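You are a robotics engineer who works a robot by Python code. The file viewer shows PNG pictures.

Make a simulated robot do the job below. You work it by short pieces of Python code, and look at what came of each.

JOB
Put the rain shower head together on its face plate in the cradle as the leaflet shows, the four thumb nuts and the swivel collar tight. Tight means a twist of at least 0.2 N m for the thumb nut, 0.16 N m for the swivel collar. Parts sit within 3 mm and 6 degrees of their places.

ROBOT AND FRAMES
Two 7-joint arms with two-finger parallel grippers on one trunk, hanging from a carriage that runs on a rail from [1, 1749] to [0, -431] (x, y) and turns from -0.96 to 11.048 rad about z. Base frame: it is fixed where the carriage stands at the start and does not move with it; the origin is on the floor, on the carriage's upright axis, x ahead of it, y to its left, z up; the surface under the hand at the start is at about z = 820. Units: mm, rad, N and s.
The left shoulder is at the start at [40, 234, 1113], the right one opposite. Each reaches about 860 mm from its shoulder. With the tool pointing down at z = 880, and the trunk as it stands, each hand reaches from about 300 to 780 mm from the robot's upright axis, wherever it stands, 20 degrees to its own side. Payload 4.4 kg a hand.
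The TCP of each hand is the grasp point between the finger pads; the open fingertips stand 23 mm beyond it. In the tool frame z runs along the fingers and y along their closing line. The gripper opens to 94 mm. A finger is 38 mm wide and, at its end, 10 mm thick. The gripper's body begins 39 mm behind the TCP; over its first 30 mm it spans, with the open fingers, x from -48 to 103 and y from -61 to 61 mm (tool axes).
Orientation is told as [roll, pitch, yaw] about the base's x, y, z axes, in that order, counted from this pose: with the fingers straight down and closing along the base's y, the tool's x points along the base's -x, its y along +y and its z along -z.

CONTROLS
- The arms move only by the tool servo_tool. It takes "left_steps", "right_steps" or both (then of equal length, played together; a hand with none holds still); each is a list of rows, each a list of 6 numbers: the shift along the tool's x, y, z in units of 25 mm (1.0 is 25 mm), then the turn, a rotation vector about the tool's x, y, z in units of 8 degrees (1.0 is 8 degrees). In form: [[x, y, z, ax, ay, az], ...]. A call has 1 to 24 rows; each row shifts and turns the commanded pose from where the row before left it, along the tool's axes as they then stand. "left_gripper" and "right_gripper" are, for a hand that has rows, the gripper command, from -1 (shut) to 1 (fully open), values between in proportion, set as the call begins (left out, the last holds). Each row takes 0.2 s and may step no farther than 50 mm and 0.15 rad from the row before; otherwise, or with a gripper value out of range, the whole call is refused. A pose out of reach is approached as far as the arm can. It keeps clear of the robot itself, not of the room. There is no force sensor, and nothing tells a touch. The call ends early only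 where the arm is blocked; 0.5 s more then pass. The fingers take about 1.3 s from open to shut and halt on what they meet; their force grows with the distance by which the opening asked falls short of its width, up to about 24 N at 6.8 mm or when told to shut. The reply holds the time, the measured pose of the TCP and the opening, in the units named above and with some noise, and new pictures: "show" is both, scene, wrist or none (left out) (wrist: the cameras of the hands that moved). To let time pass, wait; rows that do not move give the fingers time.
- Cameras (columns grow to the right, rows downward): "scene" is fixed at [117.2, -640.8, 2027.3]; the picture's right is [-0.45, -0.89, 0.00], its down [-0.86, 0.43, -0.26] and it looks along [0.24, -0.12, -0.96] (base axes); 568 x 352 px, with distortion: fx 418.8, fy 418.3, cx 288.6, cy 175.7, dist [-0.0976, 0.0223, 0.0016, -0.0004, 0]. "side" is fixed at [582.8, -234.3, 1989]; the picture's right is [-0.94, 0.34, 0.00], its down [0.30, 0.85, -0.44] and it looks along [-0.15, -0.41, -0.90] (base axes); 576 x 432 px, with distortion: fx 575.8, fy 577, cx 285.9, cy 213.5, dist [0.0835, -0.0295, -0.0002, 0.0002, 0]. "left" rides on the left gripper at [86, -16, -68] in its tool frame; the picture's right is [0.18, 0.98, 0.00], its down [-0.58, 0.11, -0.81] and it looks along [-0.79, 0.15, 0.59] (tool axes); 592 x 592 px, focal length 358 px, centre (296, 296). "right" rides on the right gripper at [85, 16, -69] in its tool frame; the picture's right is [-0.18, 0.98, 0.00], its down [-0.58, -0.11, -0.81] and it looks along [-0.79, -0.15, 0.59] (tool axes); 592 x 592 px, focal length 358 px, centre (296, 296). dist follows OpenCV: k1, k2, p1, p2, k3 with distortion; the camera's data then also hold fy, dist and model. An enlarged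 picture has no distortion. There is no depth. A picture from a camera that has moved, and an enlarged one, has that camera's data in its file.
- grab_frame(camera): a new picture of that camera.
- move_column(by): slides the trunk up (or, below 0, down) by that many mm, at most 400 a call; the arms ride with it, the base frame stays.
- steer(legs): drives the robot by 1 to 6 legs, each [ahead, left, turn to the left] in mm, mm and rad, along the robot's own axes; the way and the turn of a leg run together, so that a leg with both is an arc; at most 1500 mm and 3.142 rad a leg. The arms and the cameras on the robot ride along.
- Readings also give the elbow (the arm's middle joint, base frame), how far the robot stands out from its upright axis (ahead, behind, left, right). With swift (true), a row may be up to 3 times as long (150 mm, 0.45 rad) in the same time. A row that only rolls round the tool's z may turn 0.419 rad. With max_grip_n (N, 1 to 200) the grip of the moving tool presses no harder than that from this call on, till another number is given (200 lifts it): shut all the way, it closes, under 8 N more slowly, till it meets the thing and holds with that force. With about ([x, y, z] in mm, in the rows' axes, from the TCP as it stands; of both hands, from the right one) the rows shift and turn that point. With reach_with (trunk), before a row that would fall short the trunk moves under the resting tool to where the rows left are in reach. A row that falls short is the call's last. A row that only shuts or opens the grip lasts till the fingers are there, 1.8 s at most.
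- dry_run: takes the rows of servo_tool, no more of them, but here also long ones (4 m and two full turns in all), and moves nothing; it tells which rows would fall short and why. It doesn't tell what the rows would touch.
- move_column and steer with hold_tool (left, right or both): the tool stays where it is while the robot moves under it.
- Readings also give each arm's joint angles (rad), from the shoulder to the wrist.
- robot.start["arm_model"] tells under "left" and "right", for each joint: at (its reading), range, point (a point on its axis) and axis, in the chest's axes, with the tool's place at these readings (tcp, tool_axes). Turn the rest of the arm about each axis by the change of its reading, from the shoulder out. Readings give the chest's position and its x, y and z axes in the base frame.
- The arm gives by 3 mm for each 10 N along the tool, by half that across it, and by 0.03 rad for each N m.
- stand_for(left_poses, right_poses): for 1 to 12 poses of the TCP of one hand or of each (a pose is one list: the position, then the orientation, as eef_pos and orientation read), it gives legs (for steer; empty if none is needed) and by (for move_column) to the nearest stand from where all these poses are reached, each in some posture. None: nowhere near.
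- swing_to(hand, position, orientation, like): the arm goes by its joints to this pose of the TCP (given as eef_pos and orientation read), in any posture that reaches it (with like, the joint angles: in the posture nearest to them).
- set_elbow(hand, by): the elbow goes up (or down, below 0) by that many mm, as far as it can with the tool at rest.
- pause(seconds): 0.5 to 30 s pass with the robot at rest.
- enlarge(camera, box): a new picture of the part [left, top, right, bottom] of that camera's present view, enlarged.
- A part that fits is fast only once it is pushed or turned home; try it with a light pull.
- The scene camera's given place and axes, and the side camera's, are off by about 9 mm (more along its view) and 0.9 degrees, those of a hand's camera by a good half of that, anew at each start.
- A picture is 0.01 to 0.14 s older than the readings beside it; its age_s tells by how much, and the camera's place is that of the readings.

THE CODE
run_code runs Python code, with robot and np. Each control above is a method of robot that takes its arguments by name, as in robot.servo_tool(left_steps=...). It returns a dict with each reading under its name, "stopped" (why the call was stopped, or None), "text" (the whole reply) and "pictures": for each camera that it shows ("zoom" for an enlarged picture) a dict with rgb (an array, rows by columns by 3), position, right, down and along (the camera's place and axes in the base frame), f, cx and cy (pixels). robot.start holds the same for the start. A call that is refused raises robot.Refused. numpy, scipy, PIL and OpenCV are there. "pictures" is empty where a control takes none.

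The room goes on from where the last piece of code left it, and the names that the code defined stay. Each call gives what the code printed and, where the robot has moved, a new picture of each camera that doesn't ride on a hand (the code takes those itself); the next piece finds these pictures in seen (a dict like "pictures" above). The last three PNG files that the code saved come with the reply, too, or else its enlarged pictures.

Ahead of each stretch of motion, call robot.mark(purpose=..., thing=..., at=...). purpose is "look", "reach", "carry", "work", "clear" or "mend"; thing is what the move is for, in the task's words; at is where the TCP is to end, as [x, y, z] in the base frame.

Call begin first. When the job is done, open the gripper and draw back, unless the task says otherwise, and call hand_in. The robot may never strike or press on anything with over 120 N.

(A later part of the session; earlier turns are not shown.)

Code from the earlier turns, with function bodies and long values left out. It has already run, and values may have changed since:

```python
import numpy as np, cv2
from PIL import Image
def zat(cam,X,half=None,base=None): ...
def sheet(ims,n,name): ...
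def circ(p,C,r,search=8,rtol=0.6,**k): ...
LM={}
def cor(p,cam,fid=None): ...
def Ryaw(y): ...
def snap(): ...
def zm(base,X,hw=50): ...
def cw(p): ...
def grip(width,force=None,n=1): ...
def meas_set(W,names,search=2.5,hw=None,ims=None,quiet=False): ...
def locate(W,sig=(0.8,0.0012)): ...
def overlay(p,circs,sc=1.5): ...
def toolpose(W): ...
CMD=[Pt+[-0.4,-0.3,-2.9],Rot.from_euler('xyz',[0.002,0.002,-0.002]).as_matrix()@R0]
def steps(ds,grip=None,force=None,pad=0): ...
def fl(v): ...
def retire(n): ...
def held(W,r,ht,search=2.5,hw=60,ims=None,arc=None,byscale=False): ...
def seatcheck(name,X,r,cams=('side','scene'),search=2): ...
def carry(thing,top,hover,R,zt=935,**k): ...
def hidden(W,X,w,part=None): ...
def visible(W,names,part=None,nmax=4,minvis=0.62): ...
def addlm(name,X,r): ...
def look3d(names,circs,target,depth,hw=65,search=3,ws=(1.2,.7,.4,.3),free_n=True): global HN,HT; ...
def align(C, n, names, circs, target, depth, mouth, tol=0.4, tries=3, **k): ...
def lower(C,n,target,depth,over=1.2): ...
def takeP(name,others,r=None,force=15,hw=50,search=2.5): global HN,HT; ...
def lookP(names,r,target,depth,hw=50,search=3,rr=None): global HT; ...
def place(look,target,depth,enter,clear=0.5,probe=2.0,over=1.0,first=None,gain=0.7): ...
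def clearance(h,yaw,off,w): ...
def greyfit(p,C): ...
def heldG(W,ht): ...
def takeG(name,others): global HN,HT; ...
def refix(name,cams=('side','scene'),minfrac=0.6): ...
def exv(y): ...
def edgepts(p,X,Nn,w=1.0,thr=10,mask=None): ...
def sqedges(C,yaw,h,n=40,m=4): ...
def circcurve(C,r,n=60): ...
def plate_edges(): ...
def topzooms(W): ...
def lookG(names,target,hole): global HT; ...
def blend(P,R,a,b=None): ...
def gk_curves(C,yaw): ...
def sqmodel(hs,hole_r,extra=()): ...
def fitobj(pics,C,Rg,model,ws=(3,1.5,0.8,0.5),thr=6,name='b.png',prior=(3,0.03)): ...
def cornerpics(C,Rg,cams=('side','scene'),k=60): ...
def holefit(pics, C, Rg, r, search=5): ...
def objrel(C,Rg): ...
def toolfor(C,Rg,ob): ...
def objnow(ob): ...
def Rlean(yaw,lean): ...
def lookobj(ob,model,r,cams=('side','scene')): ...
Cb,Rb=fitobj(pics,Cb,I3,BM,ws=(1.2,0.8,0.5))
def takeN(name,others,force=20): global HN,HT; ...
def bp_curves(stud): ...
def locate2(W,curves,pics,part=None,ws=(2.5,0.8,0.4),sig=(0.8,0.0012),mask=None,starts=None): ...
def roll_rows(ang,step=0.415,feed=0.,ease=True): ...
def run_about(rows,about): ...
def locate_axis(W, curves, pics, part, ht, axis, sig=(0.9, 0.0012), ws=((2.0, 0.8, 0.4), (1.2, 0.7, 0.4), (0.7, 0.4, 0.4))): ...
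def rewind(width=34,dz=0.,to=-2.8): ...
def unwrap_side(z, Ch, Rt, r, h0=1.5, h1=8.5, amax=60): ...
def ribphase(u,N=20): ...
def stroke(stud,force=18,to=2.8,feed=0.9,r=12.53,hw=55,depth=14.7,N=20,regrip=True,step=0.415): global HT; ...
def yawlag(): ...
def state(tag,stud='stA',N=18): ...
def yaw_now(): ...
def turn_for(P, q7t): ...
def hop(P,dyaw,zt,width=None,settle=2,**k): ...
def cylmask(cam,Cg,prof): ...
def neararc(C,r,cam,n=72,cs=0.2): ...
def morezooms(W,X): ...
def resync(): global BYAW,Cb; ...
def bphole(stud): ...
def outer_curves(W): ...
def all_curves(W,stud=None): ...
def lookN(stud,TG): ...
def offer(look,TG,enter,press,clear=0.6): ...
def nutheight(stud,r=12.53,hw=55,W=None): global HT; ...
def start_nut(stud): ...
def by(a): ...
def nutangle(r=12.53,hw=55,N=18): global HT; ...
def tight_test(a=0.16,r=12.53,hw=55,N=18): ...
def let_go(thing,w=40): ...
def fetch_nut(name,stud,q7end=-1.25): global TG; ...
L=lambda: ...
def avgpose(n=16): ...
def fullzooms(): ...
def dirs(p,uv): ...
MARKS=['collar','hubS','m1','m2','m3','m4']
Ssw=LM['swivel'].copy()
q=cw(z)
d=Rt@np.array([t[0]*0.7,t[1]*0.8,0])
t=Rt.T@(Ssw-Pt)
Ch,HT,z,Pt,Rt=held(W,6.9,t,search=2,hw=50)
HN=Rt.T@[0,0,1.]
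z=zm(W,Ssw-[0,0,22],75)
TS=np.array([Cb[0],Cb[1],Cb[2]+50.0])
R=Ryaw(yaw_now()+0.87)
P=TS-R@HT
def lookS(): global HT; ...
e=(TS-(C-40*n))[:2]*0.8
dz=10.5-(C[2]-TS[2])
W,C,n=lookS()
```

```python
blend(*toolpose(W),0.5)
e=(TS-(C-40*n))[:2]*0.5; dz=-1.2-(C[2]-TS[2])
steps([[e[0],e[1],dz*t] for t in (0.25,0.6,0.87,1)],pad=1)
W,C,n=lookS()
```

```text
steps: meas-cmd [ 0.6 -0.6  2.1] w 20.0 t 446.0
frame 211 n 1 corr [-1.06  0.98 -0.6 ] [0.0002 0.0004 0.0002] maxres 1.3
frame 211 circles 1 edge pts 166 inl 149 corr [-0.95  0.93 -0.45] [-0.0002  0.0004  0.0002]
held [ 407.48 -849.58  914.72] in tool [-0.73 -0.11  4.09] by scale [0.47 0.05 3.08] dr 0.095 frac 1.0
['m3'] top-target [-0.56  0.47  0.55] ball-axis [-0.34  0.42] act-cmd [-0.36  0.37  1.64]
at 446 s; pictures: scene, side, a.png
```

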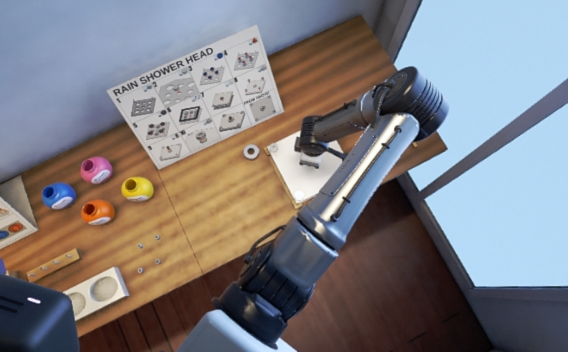

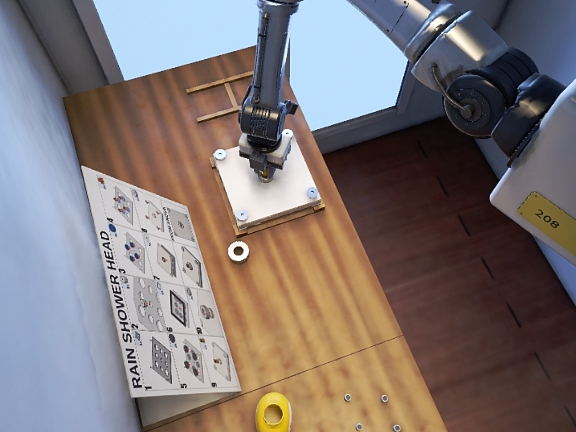

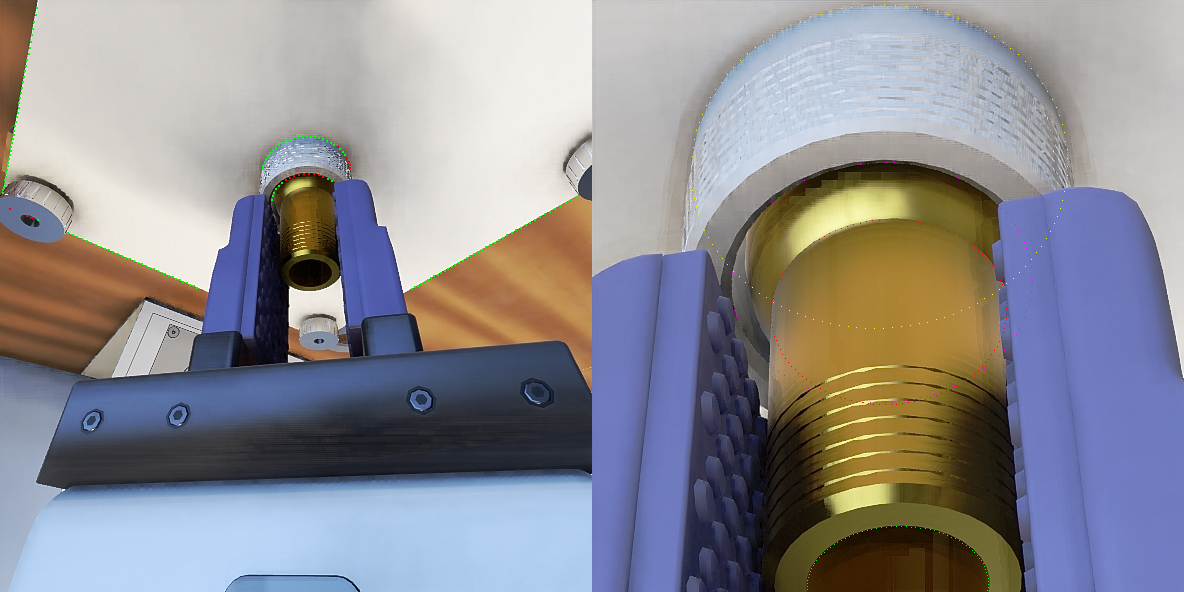

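```python
blend(*toolpose(W),0.3)
let_go('swivel',w=42)
W=snap(); Pt,Rt=toolpose(W); Cs,hts,z,_,_=held(W,6.9,HT,search=2,hw=50); print('swivel in hand frame after release',hts.round(2))
Pc=LM['collar']+[0,0,9.5]
robot.mark(purpose='reach',thing='swivel collar',at=fl(Pc))
hop(Pc,0.87,965,width=64,settle=3)
W=snap(); v=visible(W,['m1','m4','m3']); print(v); meas_set(W,['collar']+v,search=4); locate(W); Pt,Rt=toolpose(W); t=Rt.T@(LM['collar']-Pt); print('collar in tool',t.round(2))
z=zm(W,LM['collar']-[0,0,8],100); Cc=LM['collar'].copy()
sheet([W['rgb'],overlay(cw(z),[(Cc,11.11),(Cc,22.5),(Cc-[0,0,21],22.5)],1)],2,'a.png')
ims=[]
for cam in('side','scene'):
    z=zat(cam,TS-[0,0,20]); ims.append(overlay(cor(z,cam),[(TS+[0,0,0.4],6.9),(LM['hubS'],18)],1))
sheet(ims,2,'b.png')
```

```text
grip 42.4 [407.5, -850.4, 917.2] 447.0
held [ 408.82 -849.57  913.11] in tool [-1.48 -0.46  4.09] by scale [ 0.24 -0.22  2.66] dr 0.136 frac 1.0
swivel in hand frame after release [-1.48 -0.46  4.09]
13 rows; err [ 0.9 -2.5 -0.5] [-0.003  0.    -0.002] t 449.7 w 64.2 q [0.298, 1.281, -0.958, 1.758, 1.112, -1.028, -0.796]
[]
collar right 213 d [ 0.21 -1.86] dr -0.09 frac 0.88
frame 213 n 1 corr [-0.17  0.97  0.74] [0.0003 0.     0.    ] maxres 1.2
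collar in tool [-1.6   0.44  9.78]
at 450 s; pictures: scene, side, a.png, b.png
```

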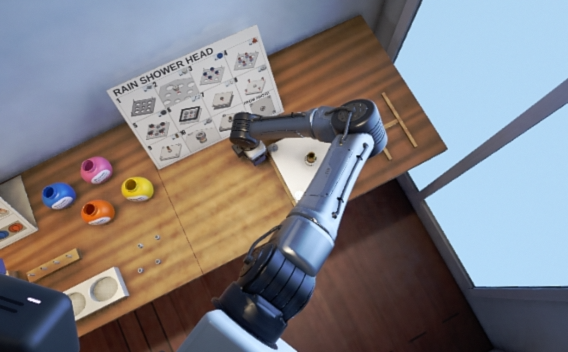

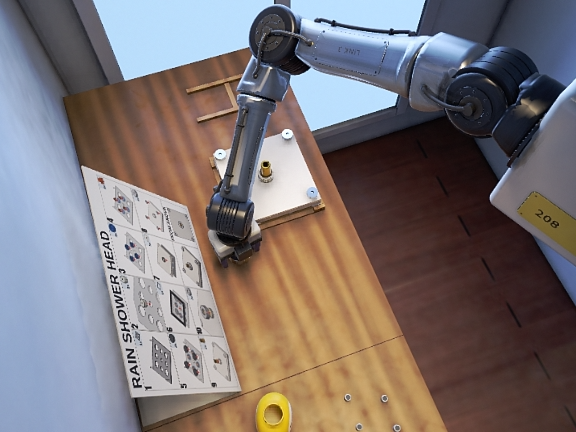

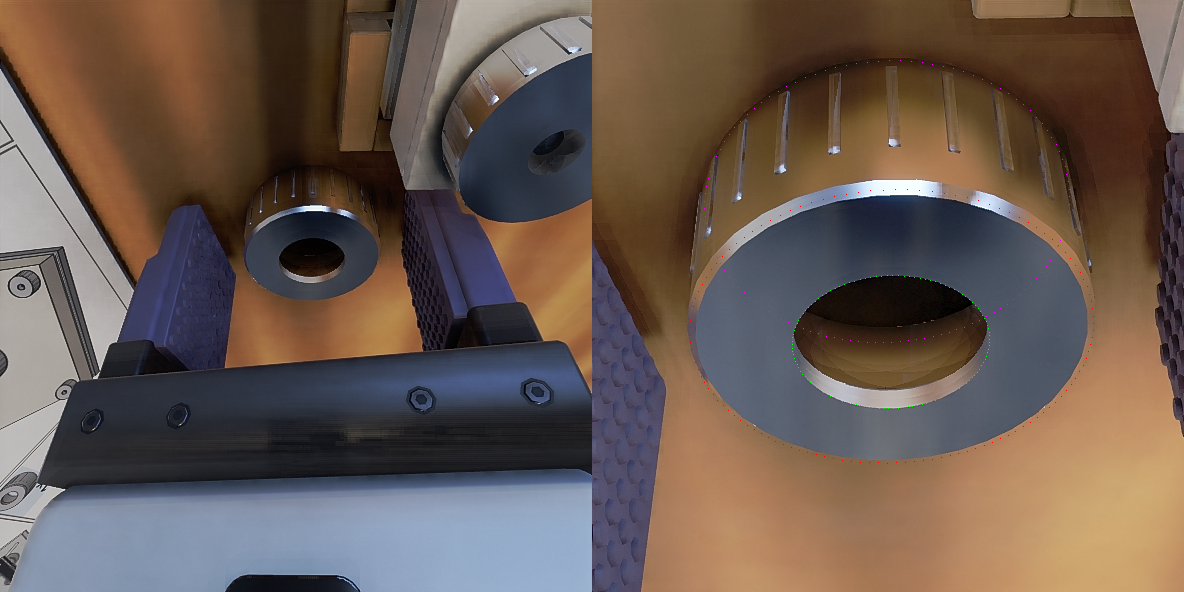

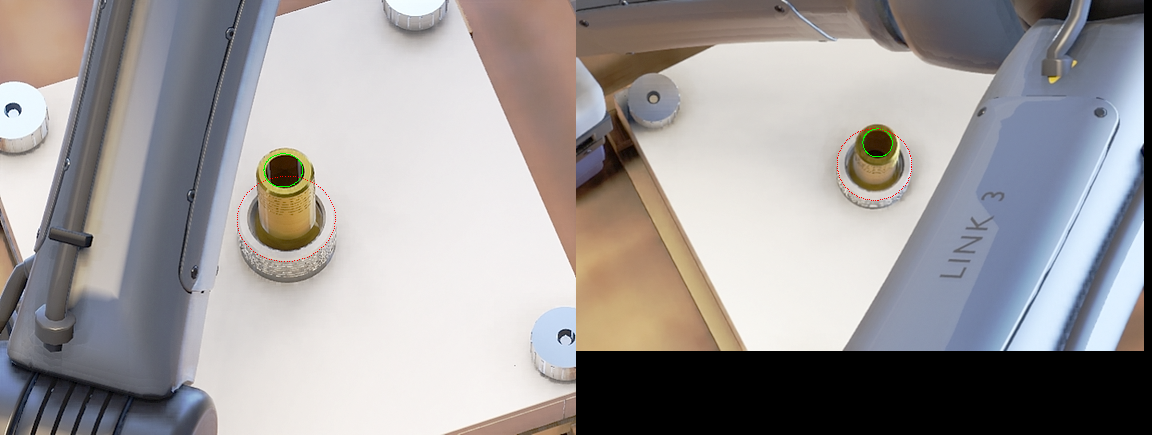

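```python
blend(Pt,Rt,0.7); d=Rt@np.array([t[0]*0.8,t[1]*0.7,0])
steps([d],grip=-1.0,force=20); grip(None,20)
W=snap(); Pt,Rt=toolpose(W); t=Rt.T@(Cc-Pt); t[1]=0; print('by readings',t.round(2))
Ch,HT,z,Pt,Rt=held(W,11.11,t,search=2.5,hw=60); HN=Rt.T@[0,0,1.]
Ch2,ht2,z2,_,_=held(W,22.05,HT,search=0.6,hw=100)
print('act-cmd',(Pt-CMD[0]).round(2))
sheet([overlay(cw(z),[(Ch,11.11)],1),overlay(cw(z2),[(Ch2,22.05),(Ch-[0,0,21],22.5)],1)],2,'a.png')
```

```text
steps: meas-cmd [ 0.9 -1.7 -1.2] w 45.5 t 450.6
grip 45.1 [520.4, -711.1, 849.7] 451.0
by readings [-1.93  0.    8.41]
held [ 520.44 -712.03  841.28] in tool [0.89 0.11 8.42] by scale [ 0.09 -0.    9.15] dr -0.103 frac 0.9
held [ 520.45 -712.04  841.28] in tool [0.91 0.1  8.42] by scale [-0.72 -0.12  9.89] dr -0.407 frac 0.93
act-cmd [ 0.93 -1.72 -1.23]
at 451 s; pictures: scene, side, a.png
```

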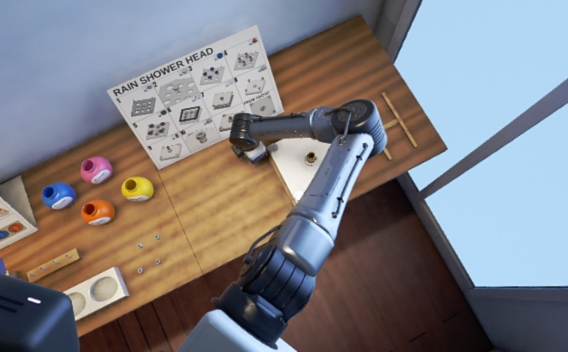

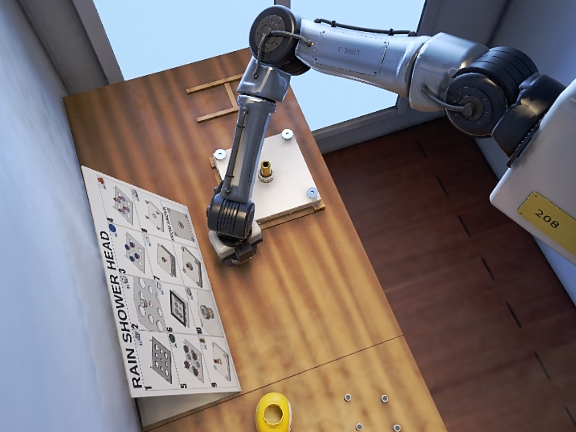

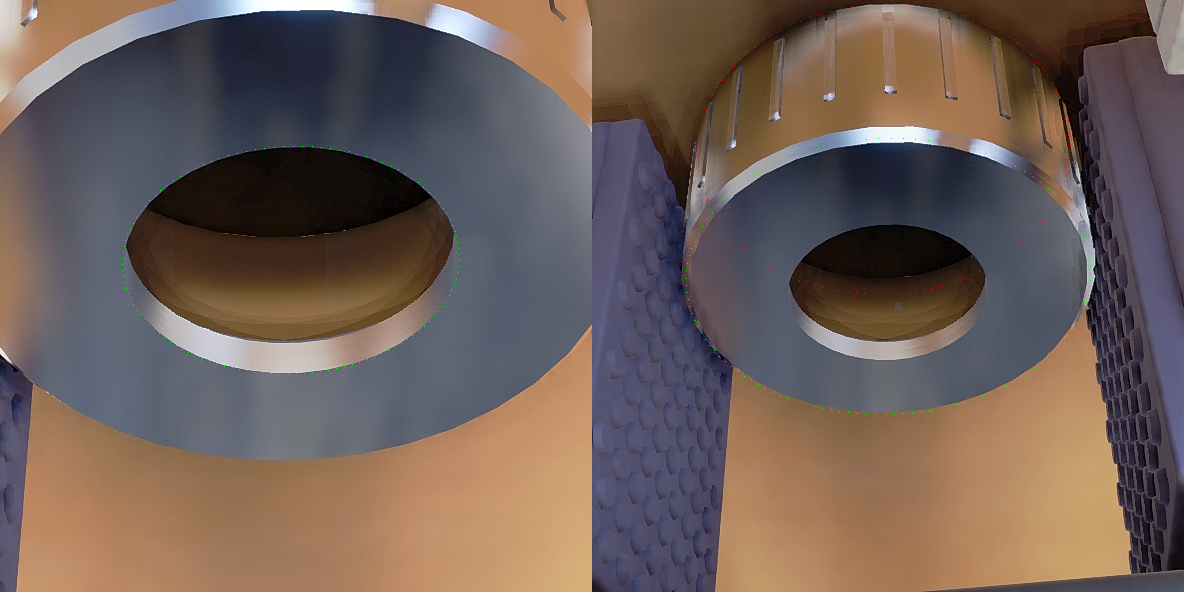

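```python
retire('collar'); MARKS=['hubS','m1','m2','m3','m4']
W=snap(); meas_set(W,['m1'],search=3); locate(W)
Pt,Rt=toolpose(W); print(Pt,Pt-CMD[0]); t=Rt.T@(Cc-Pt); print(t.round(2))
q=cw(W); ft=circ(q,LM['m1'],12.53,search=1.5,rtol=.3,w=.6); print(ft['C']-LM['m1'],ft['r'],ft['frac'])
t[1]=0
Ch,ht,z,Pt,Rt=held(W,11.11,t,search=2.5,hw=60)
seatcheck('swivel',TS+[0,0,0.4],6.9); seatcheck('swivel',TS+[0,0,0.4],9.35,search=1)
Image.fromarray(overlay(q,[(LM['m1'],12.53),(Ch,11.11)],2)).save('a.png')
```

```text
m1 right 215 d [ 1.95 -2.27] dr -0.41 frac 0.54
frame 215 n 1 corr [-0.79  1.34  1.44] [ 0.0002  0.0002 -0.    ] maxres 1.8
[ 519.605 -709.745  851.158] [ 0.1309 -0.3638  0.224 ]
[-0.46  0.1   9.87]
[ 0.0193 -0.0321  0.    ] 12.536345572691173 0.5555555555555556
held [ 519.58 -709.05  841.29] in tool [-0.71 -0.11  9.87] by scale [0.11 0.   9.13] dr 0.104 frac 0.89
swivel side offset [-0.47  0.63] dr 0.03 frac 1.0
swivel scene offset [-0.56  0.31] dr -0.03 frac 1.0
 3d offset [-0.45  0.23 -0.46] [0.07 0.07]
swivel side offset [-0.52  0.41] dr 0.2 frac 0.89
swivel scene offset [-0.49  0.89] dr 0.54 frac 0.86
 3d offset [-0.47  0.82  0.59] [0.17 0.17]
at 451 s; pictures: seat.png, a.png
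```

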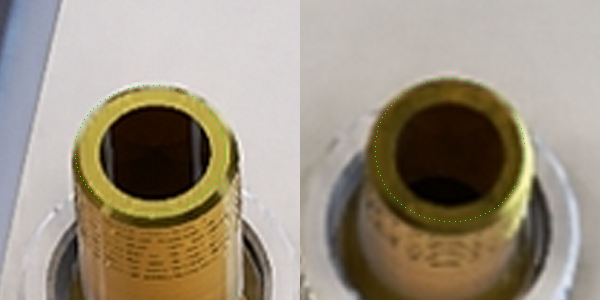

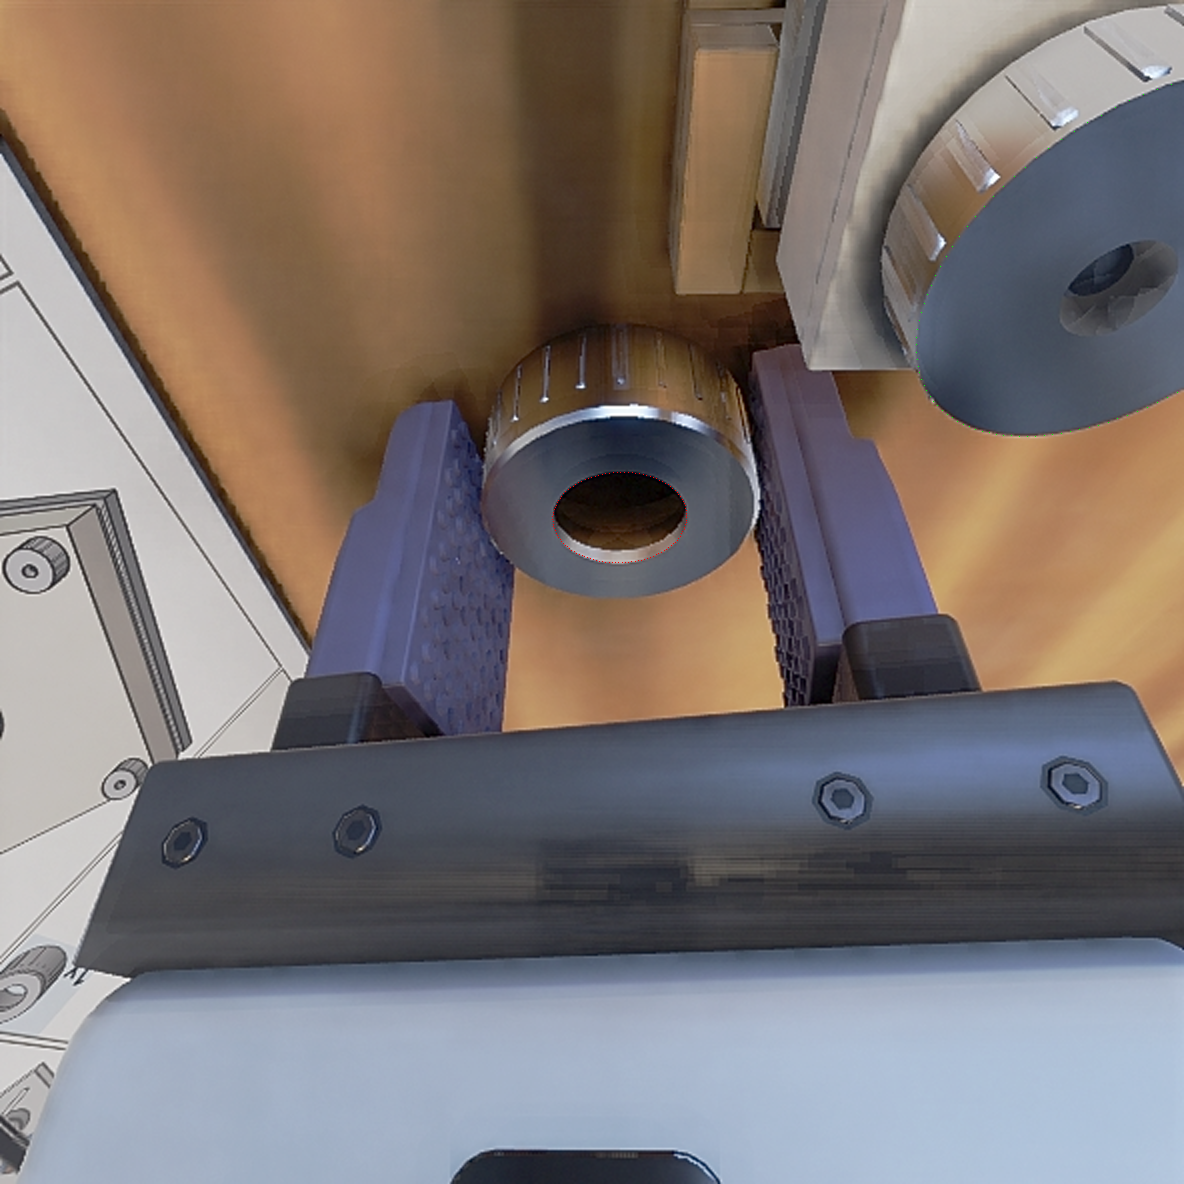

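```python
HT=np.array([-0.55,-0.1,9.72]); HN=Rt.T@[0,0,1.]; blend(Pt,Rt,0.6)
SW=np.array([TS[0]-0.47,TS[1]+0.3,914.3])
TC=np.array([Cb[0],Cb[1],Cb[2]+21.0])
Ph=np.array([SW[0],SW[1],SW[2]+7.5])
dyaw,q2=turn_for(Ph+[0,0,9.7],-2.75); R=Ryaw(yaw_now()+dyaw); P=Ph-R@HT; print(dyaw,q2)
robot.mark(purpose='carry',thing='swivel collar',at=fl(TC+[0,0,9.7+7]))
hop(P,dyaw,982,settle=3)
def lookC(target=None,hub=True):
    W=snap(); part=([HT[0]-23,-23,HT[2]],[HT[0]+23,23,HT[2]+21])
    v=visible(W,[k for k in MARKS if k!='hubS'],part,minvis=0.6)
    if v: meas_set(W,v,quiet=True,search=3.5); locate(W)
    Pt,Rt=toolpose(W); Cg=Pt+Rt@HT; pics=morezooms(W,LM['hubS'])
    cam=cw(W)['position']
    cur_=outer_curves(W)+([neararc(Cb,18.0,cam)] if hub else [])
    im=locate2(W,cur_,pics,None,ws=(2.5,0.8,0.4),mask=cylmask(cam,Cg,[(0,23.5),(-7,23.5),(-14,23.5),(-21.5,23.5)]+[(SW[2]-Cg[2]-k,11) for k in (0,8,16,24)]))
    Pt,Rt=toolpose(W); C=Pt+Rt@HT; n=Rt@HN
    print(v,'top z',C[2].round(2),'off swivel',(C-SW)[:2].round(2),'skirt off hub',(C-21*n-Cb)[:2].round(2),'act-cmd',(Pt-CMD[0]).round(2))
    zz=cw(zm(W,C-8*n,100)); z2=cw(zm(W,C,55))
    sheet([im,overlay(zz,[(C,11.2),(C-21*n,22.5),(LM['hubS'],18),(Cb,18)],1),overlay(z2,[(C,11.2),(SW,6.9),(SW,9.35)],1)],3,'a.png')
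    return W,C,n
W,C,n=lookC()
```

```text
1.9450472474644145 [ 0.2158  1.82   -1.2815  2.0511  1.2103 -0.5348 -0.013 ]
19 rows; err [ 0.8  2.6 -0.8] [-0.001  0.001 -0.001] t 454.9 w 45.0 q [0.176, 1.826, -1.244, 2.059, 1.21, -0.529, -2.738]
frame 216 n 1 corr [-0.16 -0.08  0.58] [0.     0.0002 0.    ] maxres 0.7
frame 216 circles 1 edge pts 133 inl 125 corr [-0.57  0.23  0.1 ] [-0.      0.0007  0.001 ]
['m4'] top z 921.14 off swivel [0.21 2.78] skirt off hub [-0.36  3.06] act-cmd [-0.02  1.99 -0.41]
at 455 s; pictures: scene, side, a.png
```

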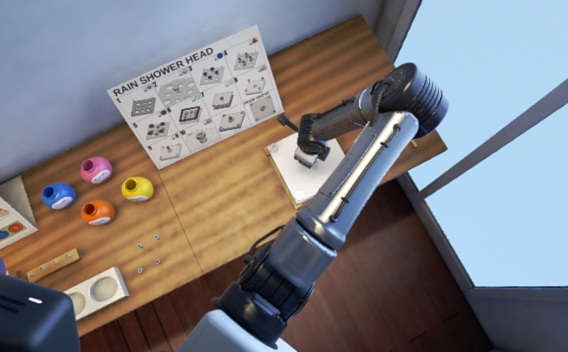

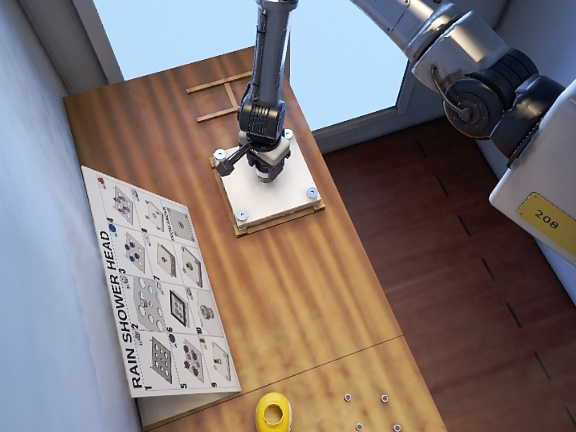

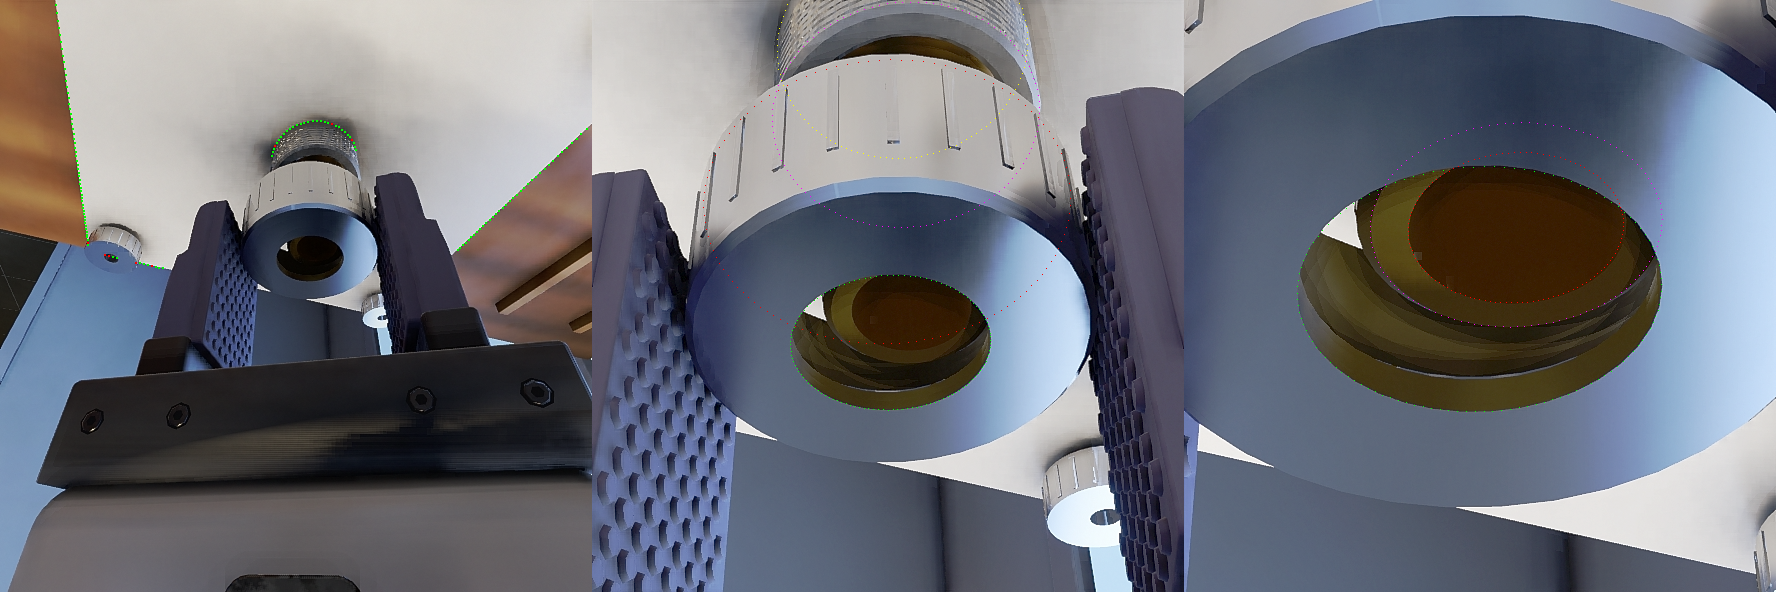

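```python
blend(*toolpose(W),0.6)
e=(SW-C)[:2]*0.75; dz=(SW[2]+4.3)-C[2]
steps([[e[0],e[1],dz*0.5],[e[0],e[1],dz]],pad=2)
W,C,n=lookC()
```

```text
steps: meas-cmd [ 0.1 -0.3 -0.3] w 45.0 t 455.8
frame 217 n 2 corr [-0.97 -0.42 -0.15] [0.0001 0.0002 0.    ] maxres 1.2
frame 217 circles 2 edge pts 134 inl 124 corr [-0.77 -0.48  0.03] [ 0.      0.0001 -0.0002]
['m4', 'm2'] top z 918.52 off swivel [-0.59 -0.81] skirt off hub [-1.14 -0.53] act-cmd [-0.65 -0.71 -0.25]
at 456 s; pictures: scene, side, a.png
```

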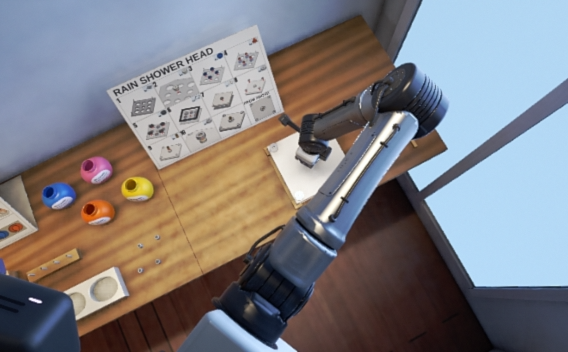

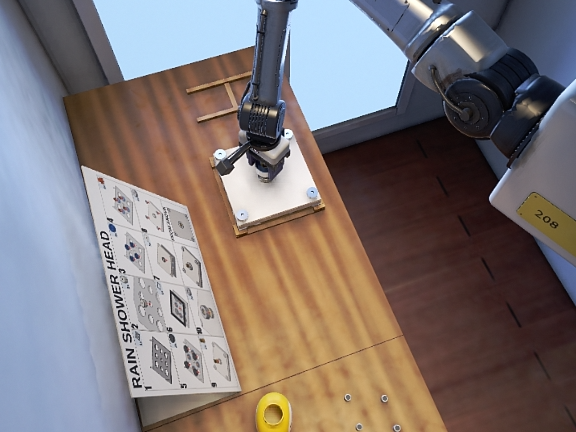

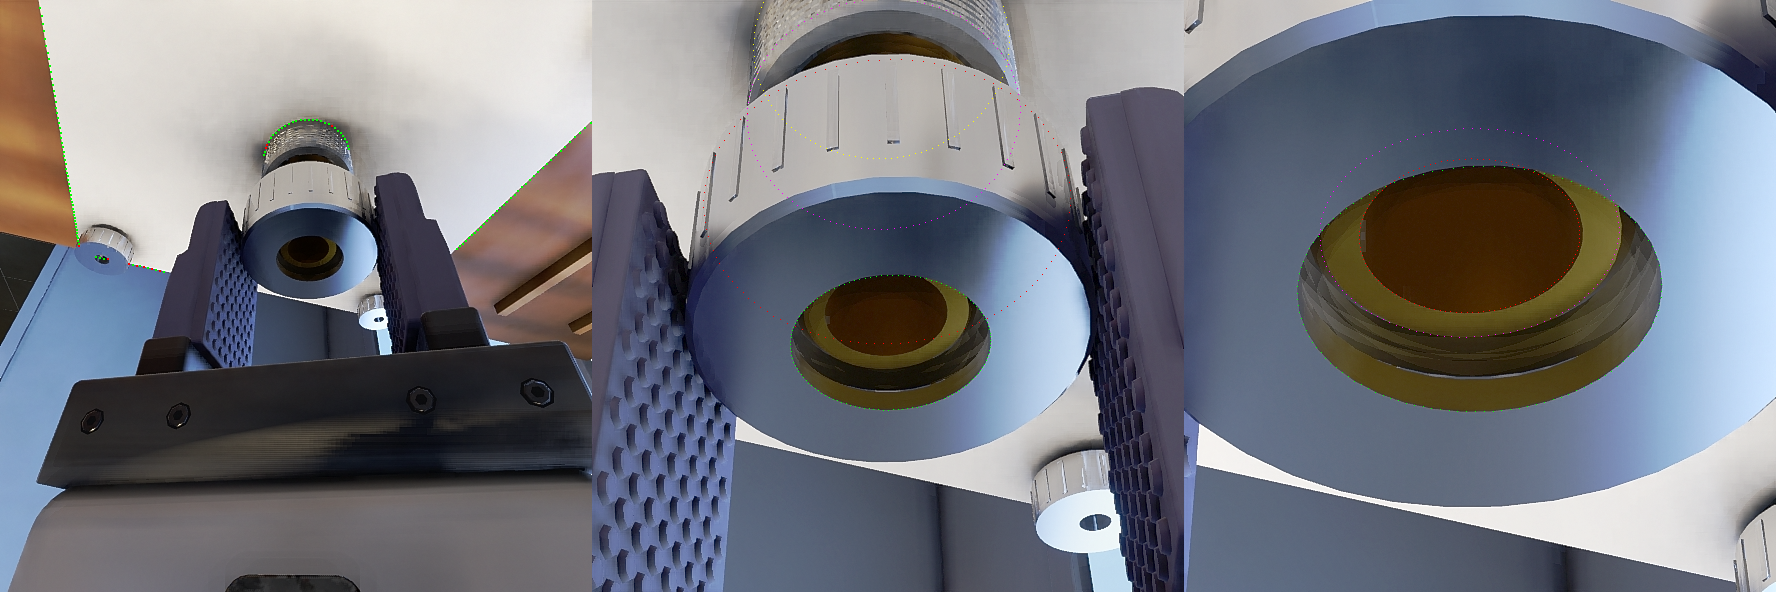

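```python
blend(*toolpose(W),0.5)
e=(SW-C)[:2]*0.7
steps([[e[0],e[1],-0.5],[e[0],e[1],-2.0],[e[0],e[1],-4.5]],pad=1)
W,C,n=lookC()
```

```text
steps: meas-cmd [-0.2 -1.5 -1.1] w 45.0 t 456.8
frame 218 n 2 corr [-0.02  1.23  0.81] [ 0.0008  0.0003 -0.0001] maxres 1.5
frame 218 circles 2 edge pts 135 inl 120 corr [0.19 1.27 0.96] [ 0.0005  0.0002 -0.0001]
['m4', 'm2'] top z 914.04 off swivel [ 0.17 -0.03] skirt off hub [-0.39  0.26] act-cmd [ 0.02 -0.15 -0.1 ]
at 457 s; pictures: scene, side, a.png
```

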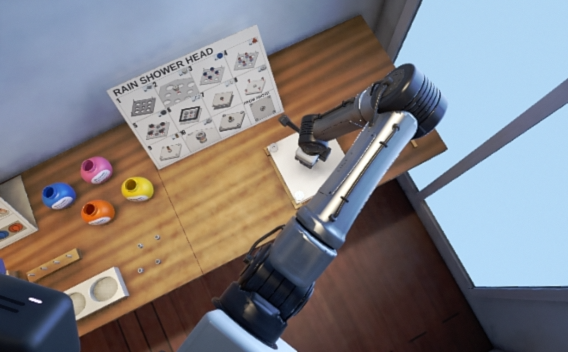

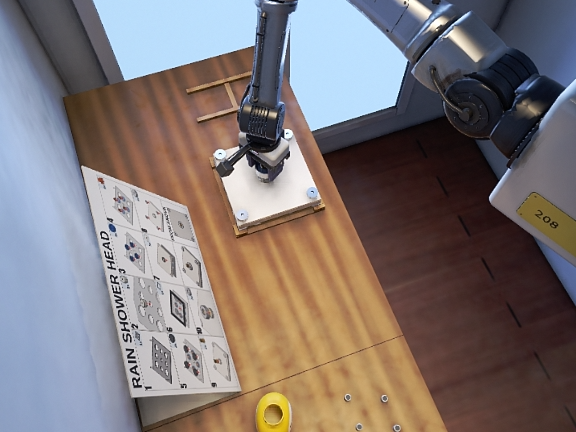

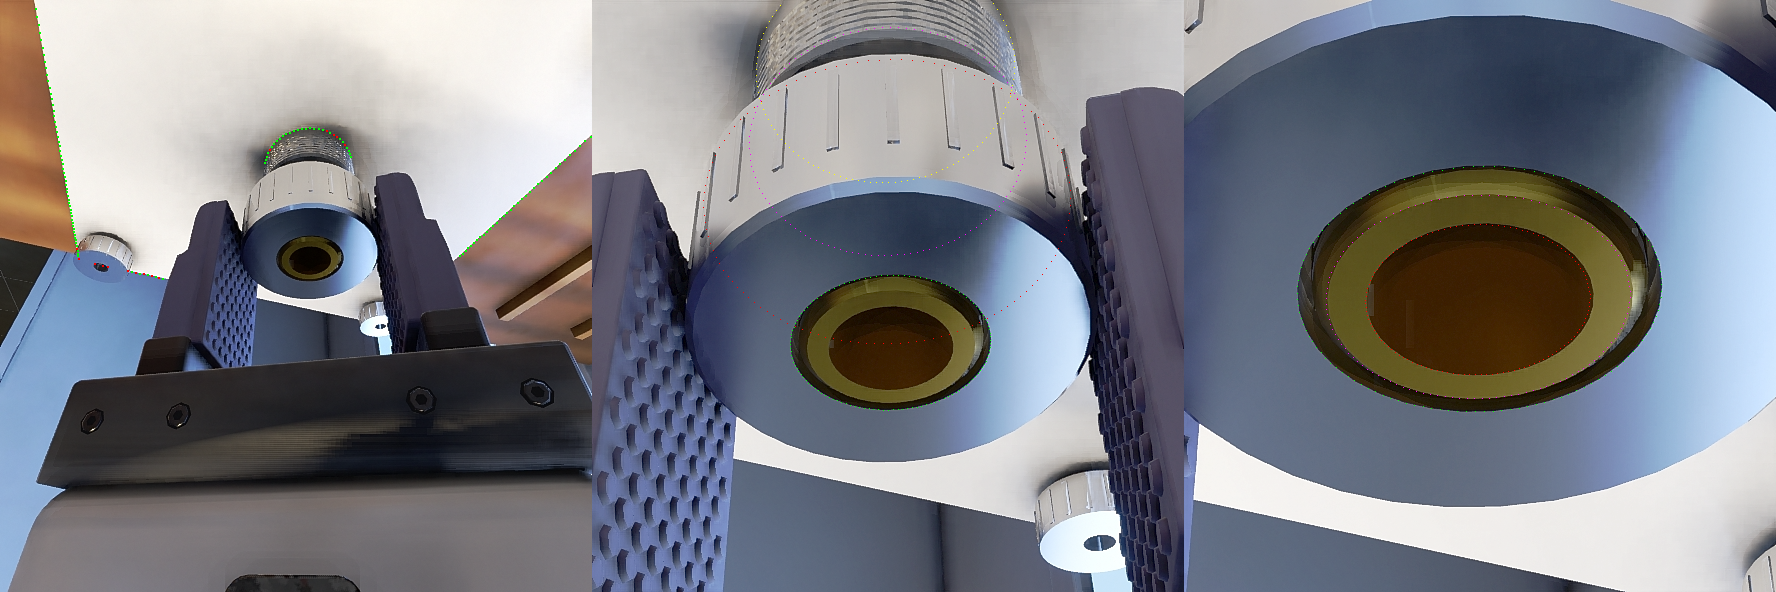

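```python
blend(*toolpose(W),0.5)
e=(Cb-(C-21*n))[:2]*0.7; dz=902.8-C[2]
steps([[e[0]*t,e[1]*t,dz*t] for t in (0.25,0.65,0.9,1)],pad=1)
W,C,n=lookC()
```

```text
steps: meas-cmd [-0.9  0.8  0.4] w 45.0 t 457.9
frame 219 n 1 corr [ 0.1  -1.04  0.16] [-0.0002  0.      0.0003] maxres 1.3
frame 219 circles 1 edge pts 127 inl 117 corr [ 0.03 -0.98 -0.02] [-0.0003  0.0007  0.0004]
['m4'] top z 903.33 off swivel [-0.51 -0.39] skirt off hub [-1.07 -0.12] act-cmd [-0.93 -0.25  0.47]
at 458 s; pictures: scene, side, a.png
```

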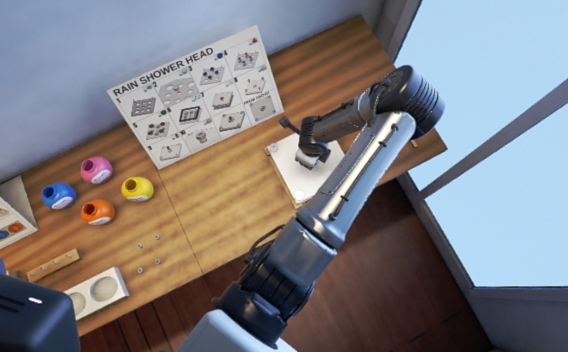

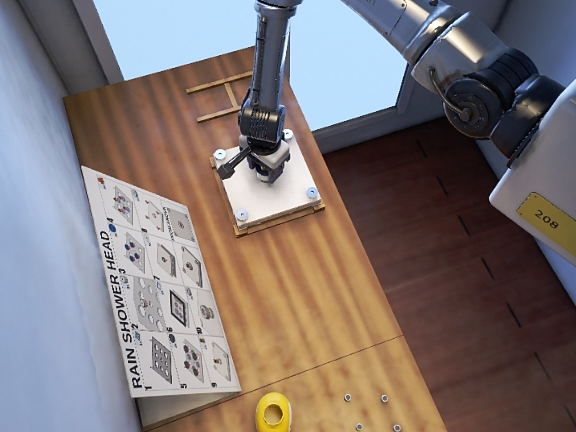

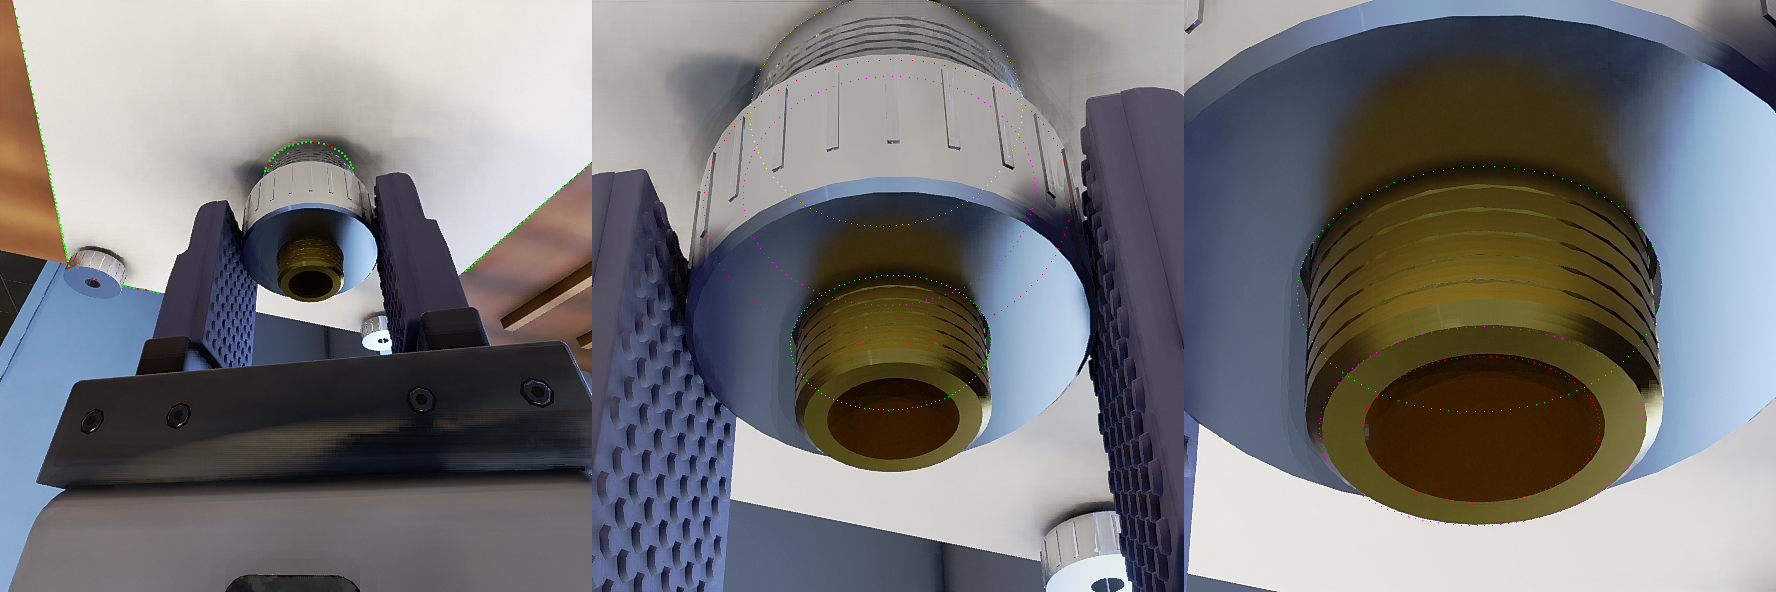

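```python
blend(*toolpose(W),0.5)
e=(Cb-(C-21*n))[:2]*0.75
steps([[e[0],e[1],-0.8],[e[0],e[1],-3.0],[e[0],e[1],-6.0]],pad=1)
W,C,n=lookC()
```

```text
steps: meas-cmd [-0.5  1.  -0.6] w 45.0 t 458.9
frame 220 n 1 corr [ 0.21 -0.87  0.27] [-0.0001  0.      0.0003] maxres 1.1
frame 220 circles 1 edge pts 111 inl 108 corr [ 0.17 -0.79  0.19] [0.0001 0.0003 0.0008]
['m4'] top z 896.69 off swivel [ 0.48 -0.  ] skirt off hub [-0.08  0.28] act-cmd [-0.29  0.17 -0.4 ]
at 459 s; pictures: scene, side, a.png
```

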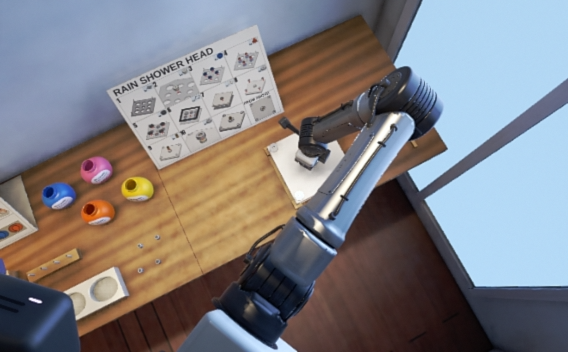

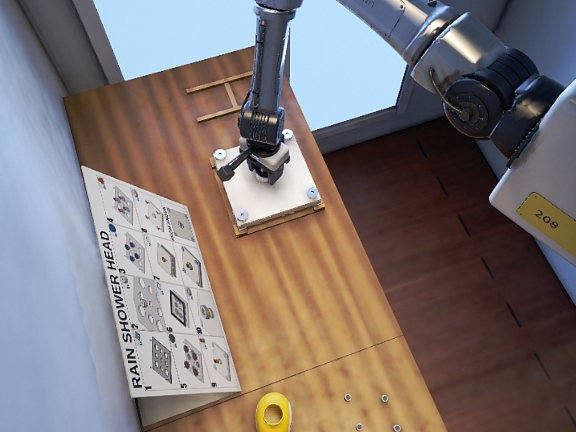

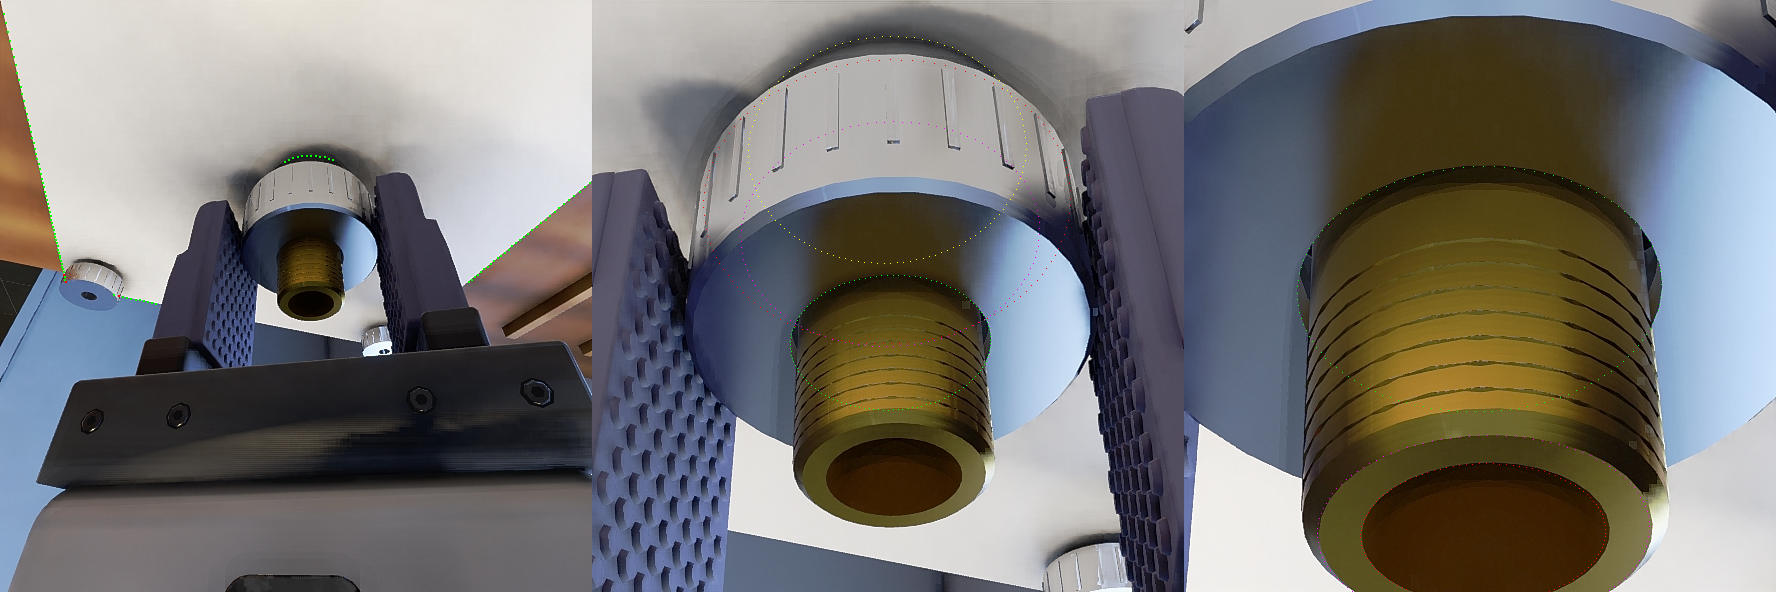

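```python
for i in range(3):
    z0=C[2]; blend(*toolpose(W),0.5); e=(Cb-(C-21*n))[:2]*0.4
    steps([[e[0],e[1],-1.6],[e[0],e[1],-3.6]],pad=1)
    W,C,n=lookC(hub=False)
    if (toolpose(W)[0]-CMD[0])[2]>0.9: break
```

```text
steps: meas-cmd [ 0.2 -0.6  0.6] w 45.0 t 459.6
frame 221 n 1 corr [-0.05  0.07  0.09] [ 0.  0. -0.] maxres 0.1
frame 221 circles 1 edge pts 93 inl 90 corr [-0.39  0.3  -0.12] [ 0.0005 -0.      0.0009]
['m4'] top z 893.74 off swivel [ 0.54 -0.49] skirt off hub [-0.01 -0.2 ] act-cmd [-0.11 -0.3   0.45]
steps: meas-cmd [ 0.3 -0.6  4. ] w 45.0 t 460.3
frame 222 n 1 corr [-0.    0.16  0.14] [ 0.      0.0001 -0.0001] maxres 0.2
frame 222 circles 1 edge pts 93 inl 90 corr [-0.46  0.37 -0.16] [0.0006 0.0001 0.0006]
['m4'] top z 893.71 off swivel [ 0.46 -0.49] skirt off hub [-0.1 -0.2] act-cmd [-0.15 -0.23  3.8 ]
at 460 s; pictures: scene, side, a.png
```

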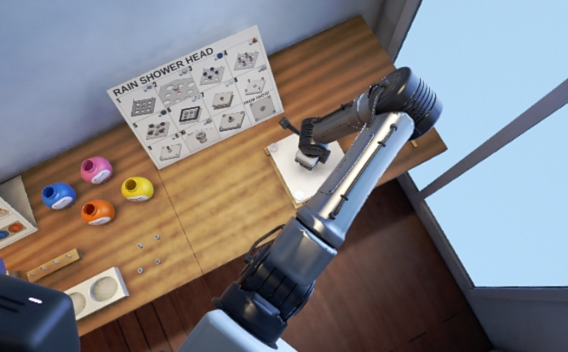

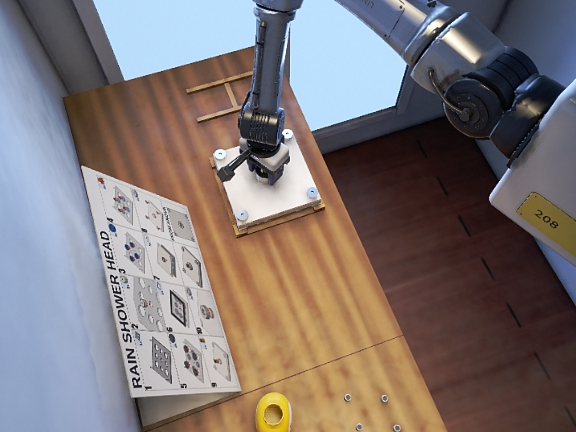

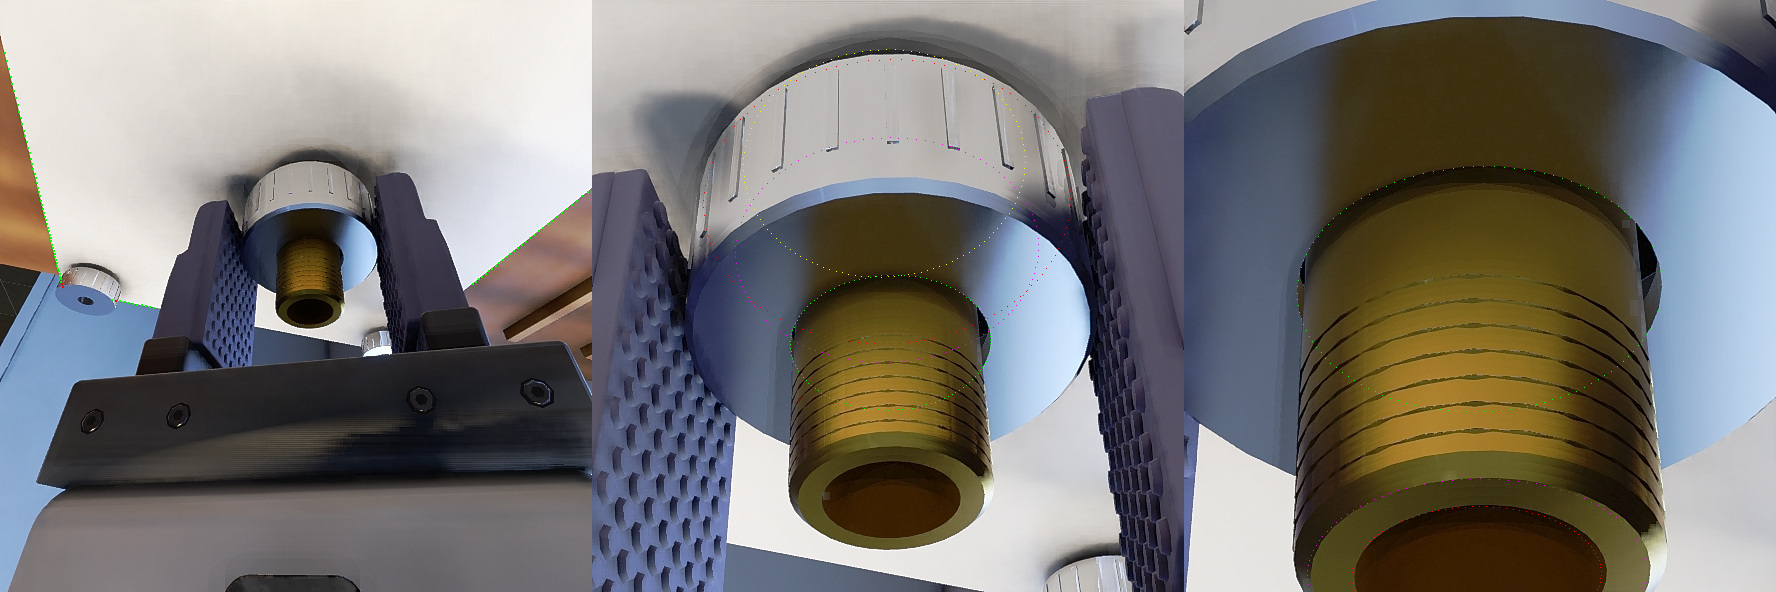

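```python
Pt,Rt=toolpose(W); Cg=Pt+Rt@HT; z=zm(W,Cg-[0,0,4],100); q=cw(z)
for r in (21.8,):
    f=circ(q,Cg,r,search=0.5,rtol=0.3,w=0.5); print(Rt.T@(f['C']-Pt),f['r'],f['frac'])
z2=zm(W,SW,45); f=circ(cw(z2),SW,6.98,search=1.5,rtol=0.3,w=0.5); print(f['C']-SW,f['r'],f['frac'])
u=unwrap_side(q,Cg-[0,0,4],Rt,23.0); print(u.shape,[ (N,np.round(ribphase(u,N),2)) for N in (20,22,24,26,28)]); Image.fromarray(u).resize((960,160)).save('ribs.png')
```

```text
[-0.4954 -0.0977  9.72  ] 21.989669101588607 0.8055555555555556
[-1.3644 -1.3989  0.    ] 7.486349210331786 0.4583333333333333
(40, 480, 3) [(20, array([4.74, 0.1 ])), (22, array([6.43, 0.18])), (24, array([-4.83,  0.3 ])), (26, array([-0.05,  0.26])), (28, array([3.85, 0.12]))]
at 460 s; pictures: ribs.png
```

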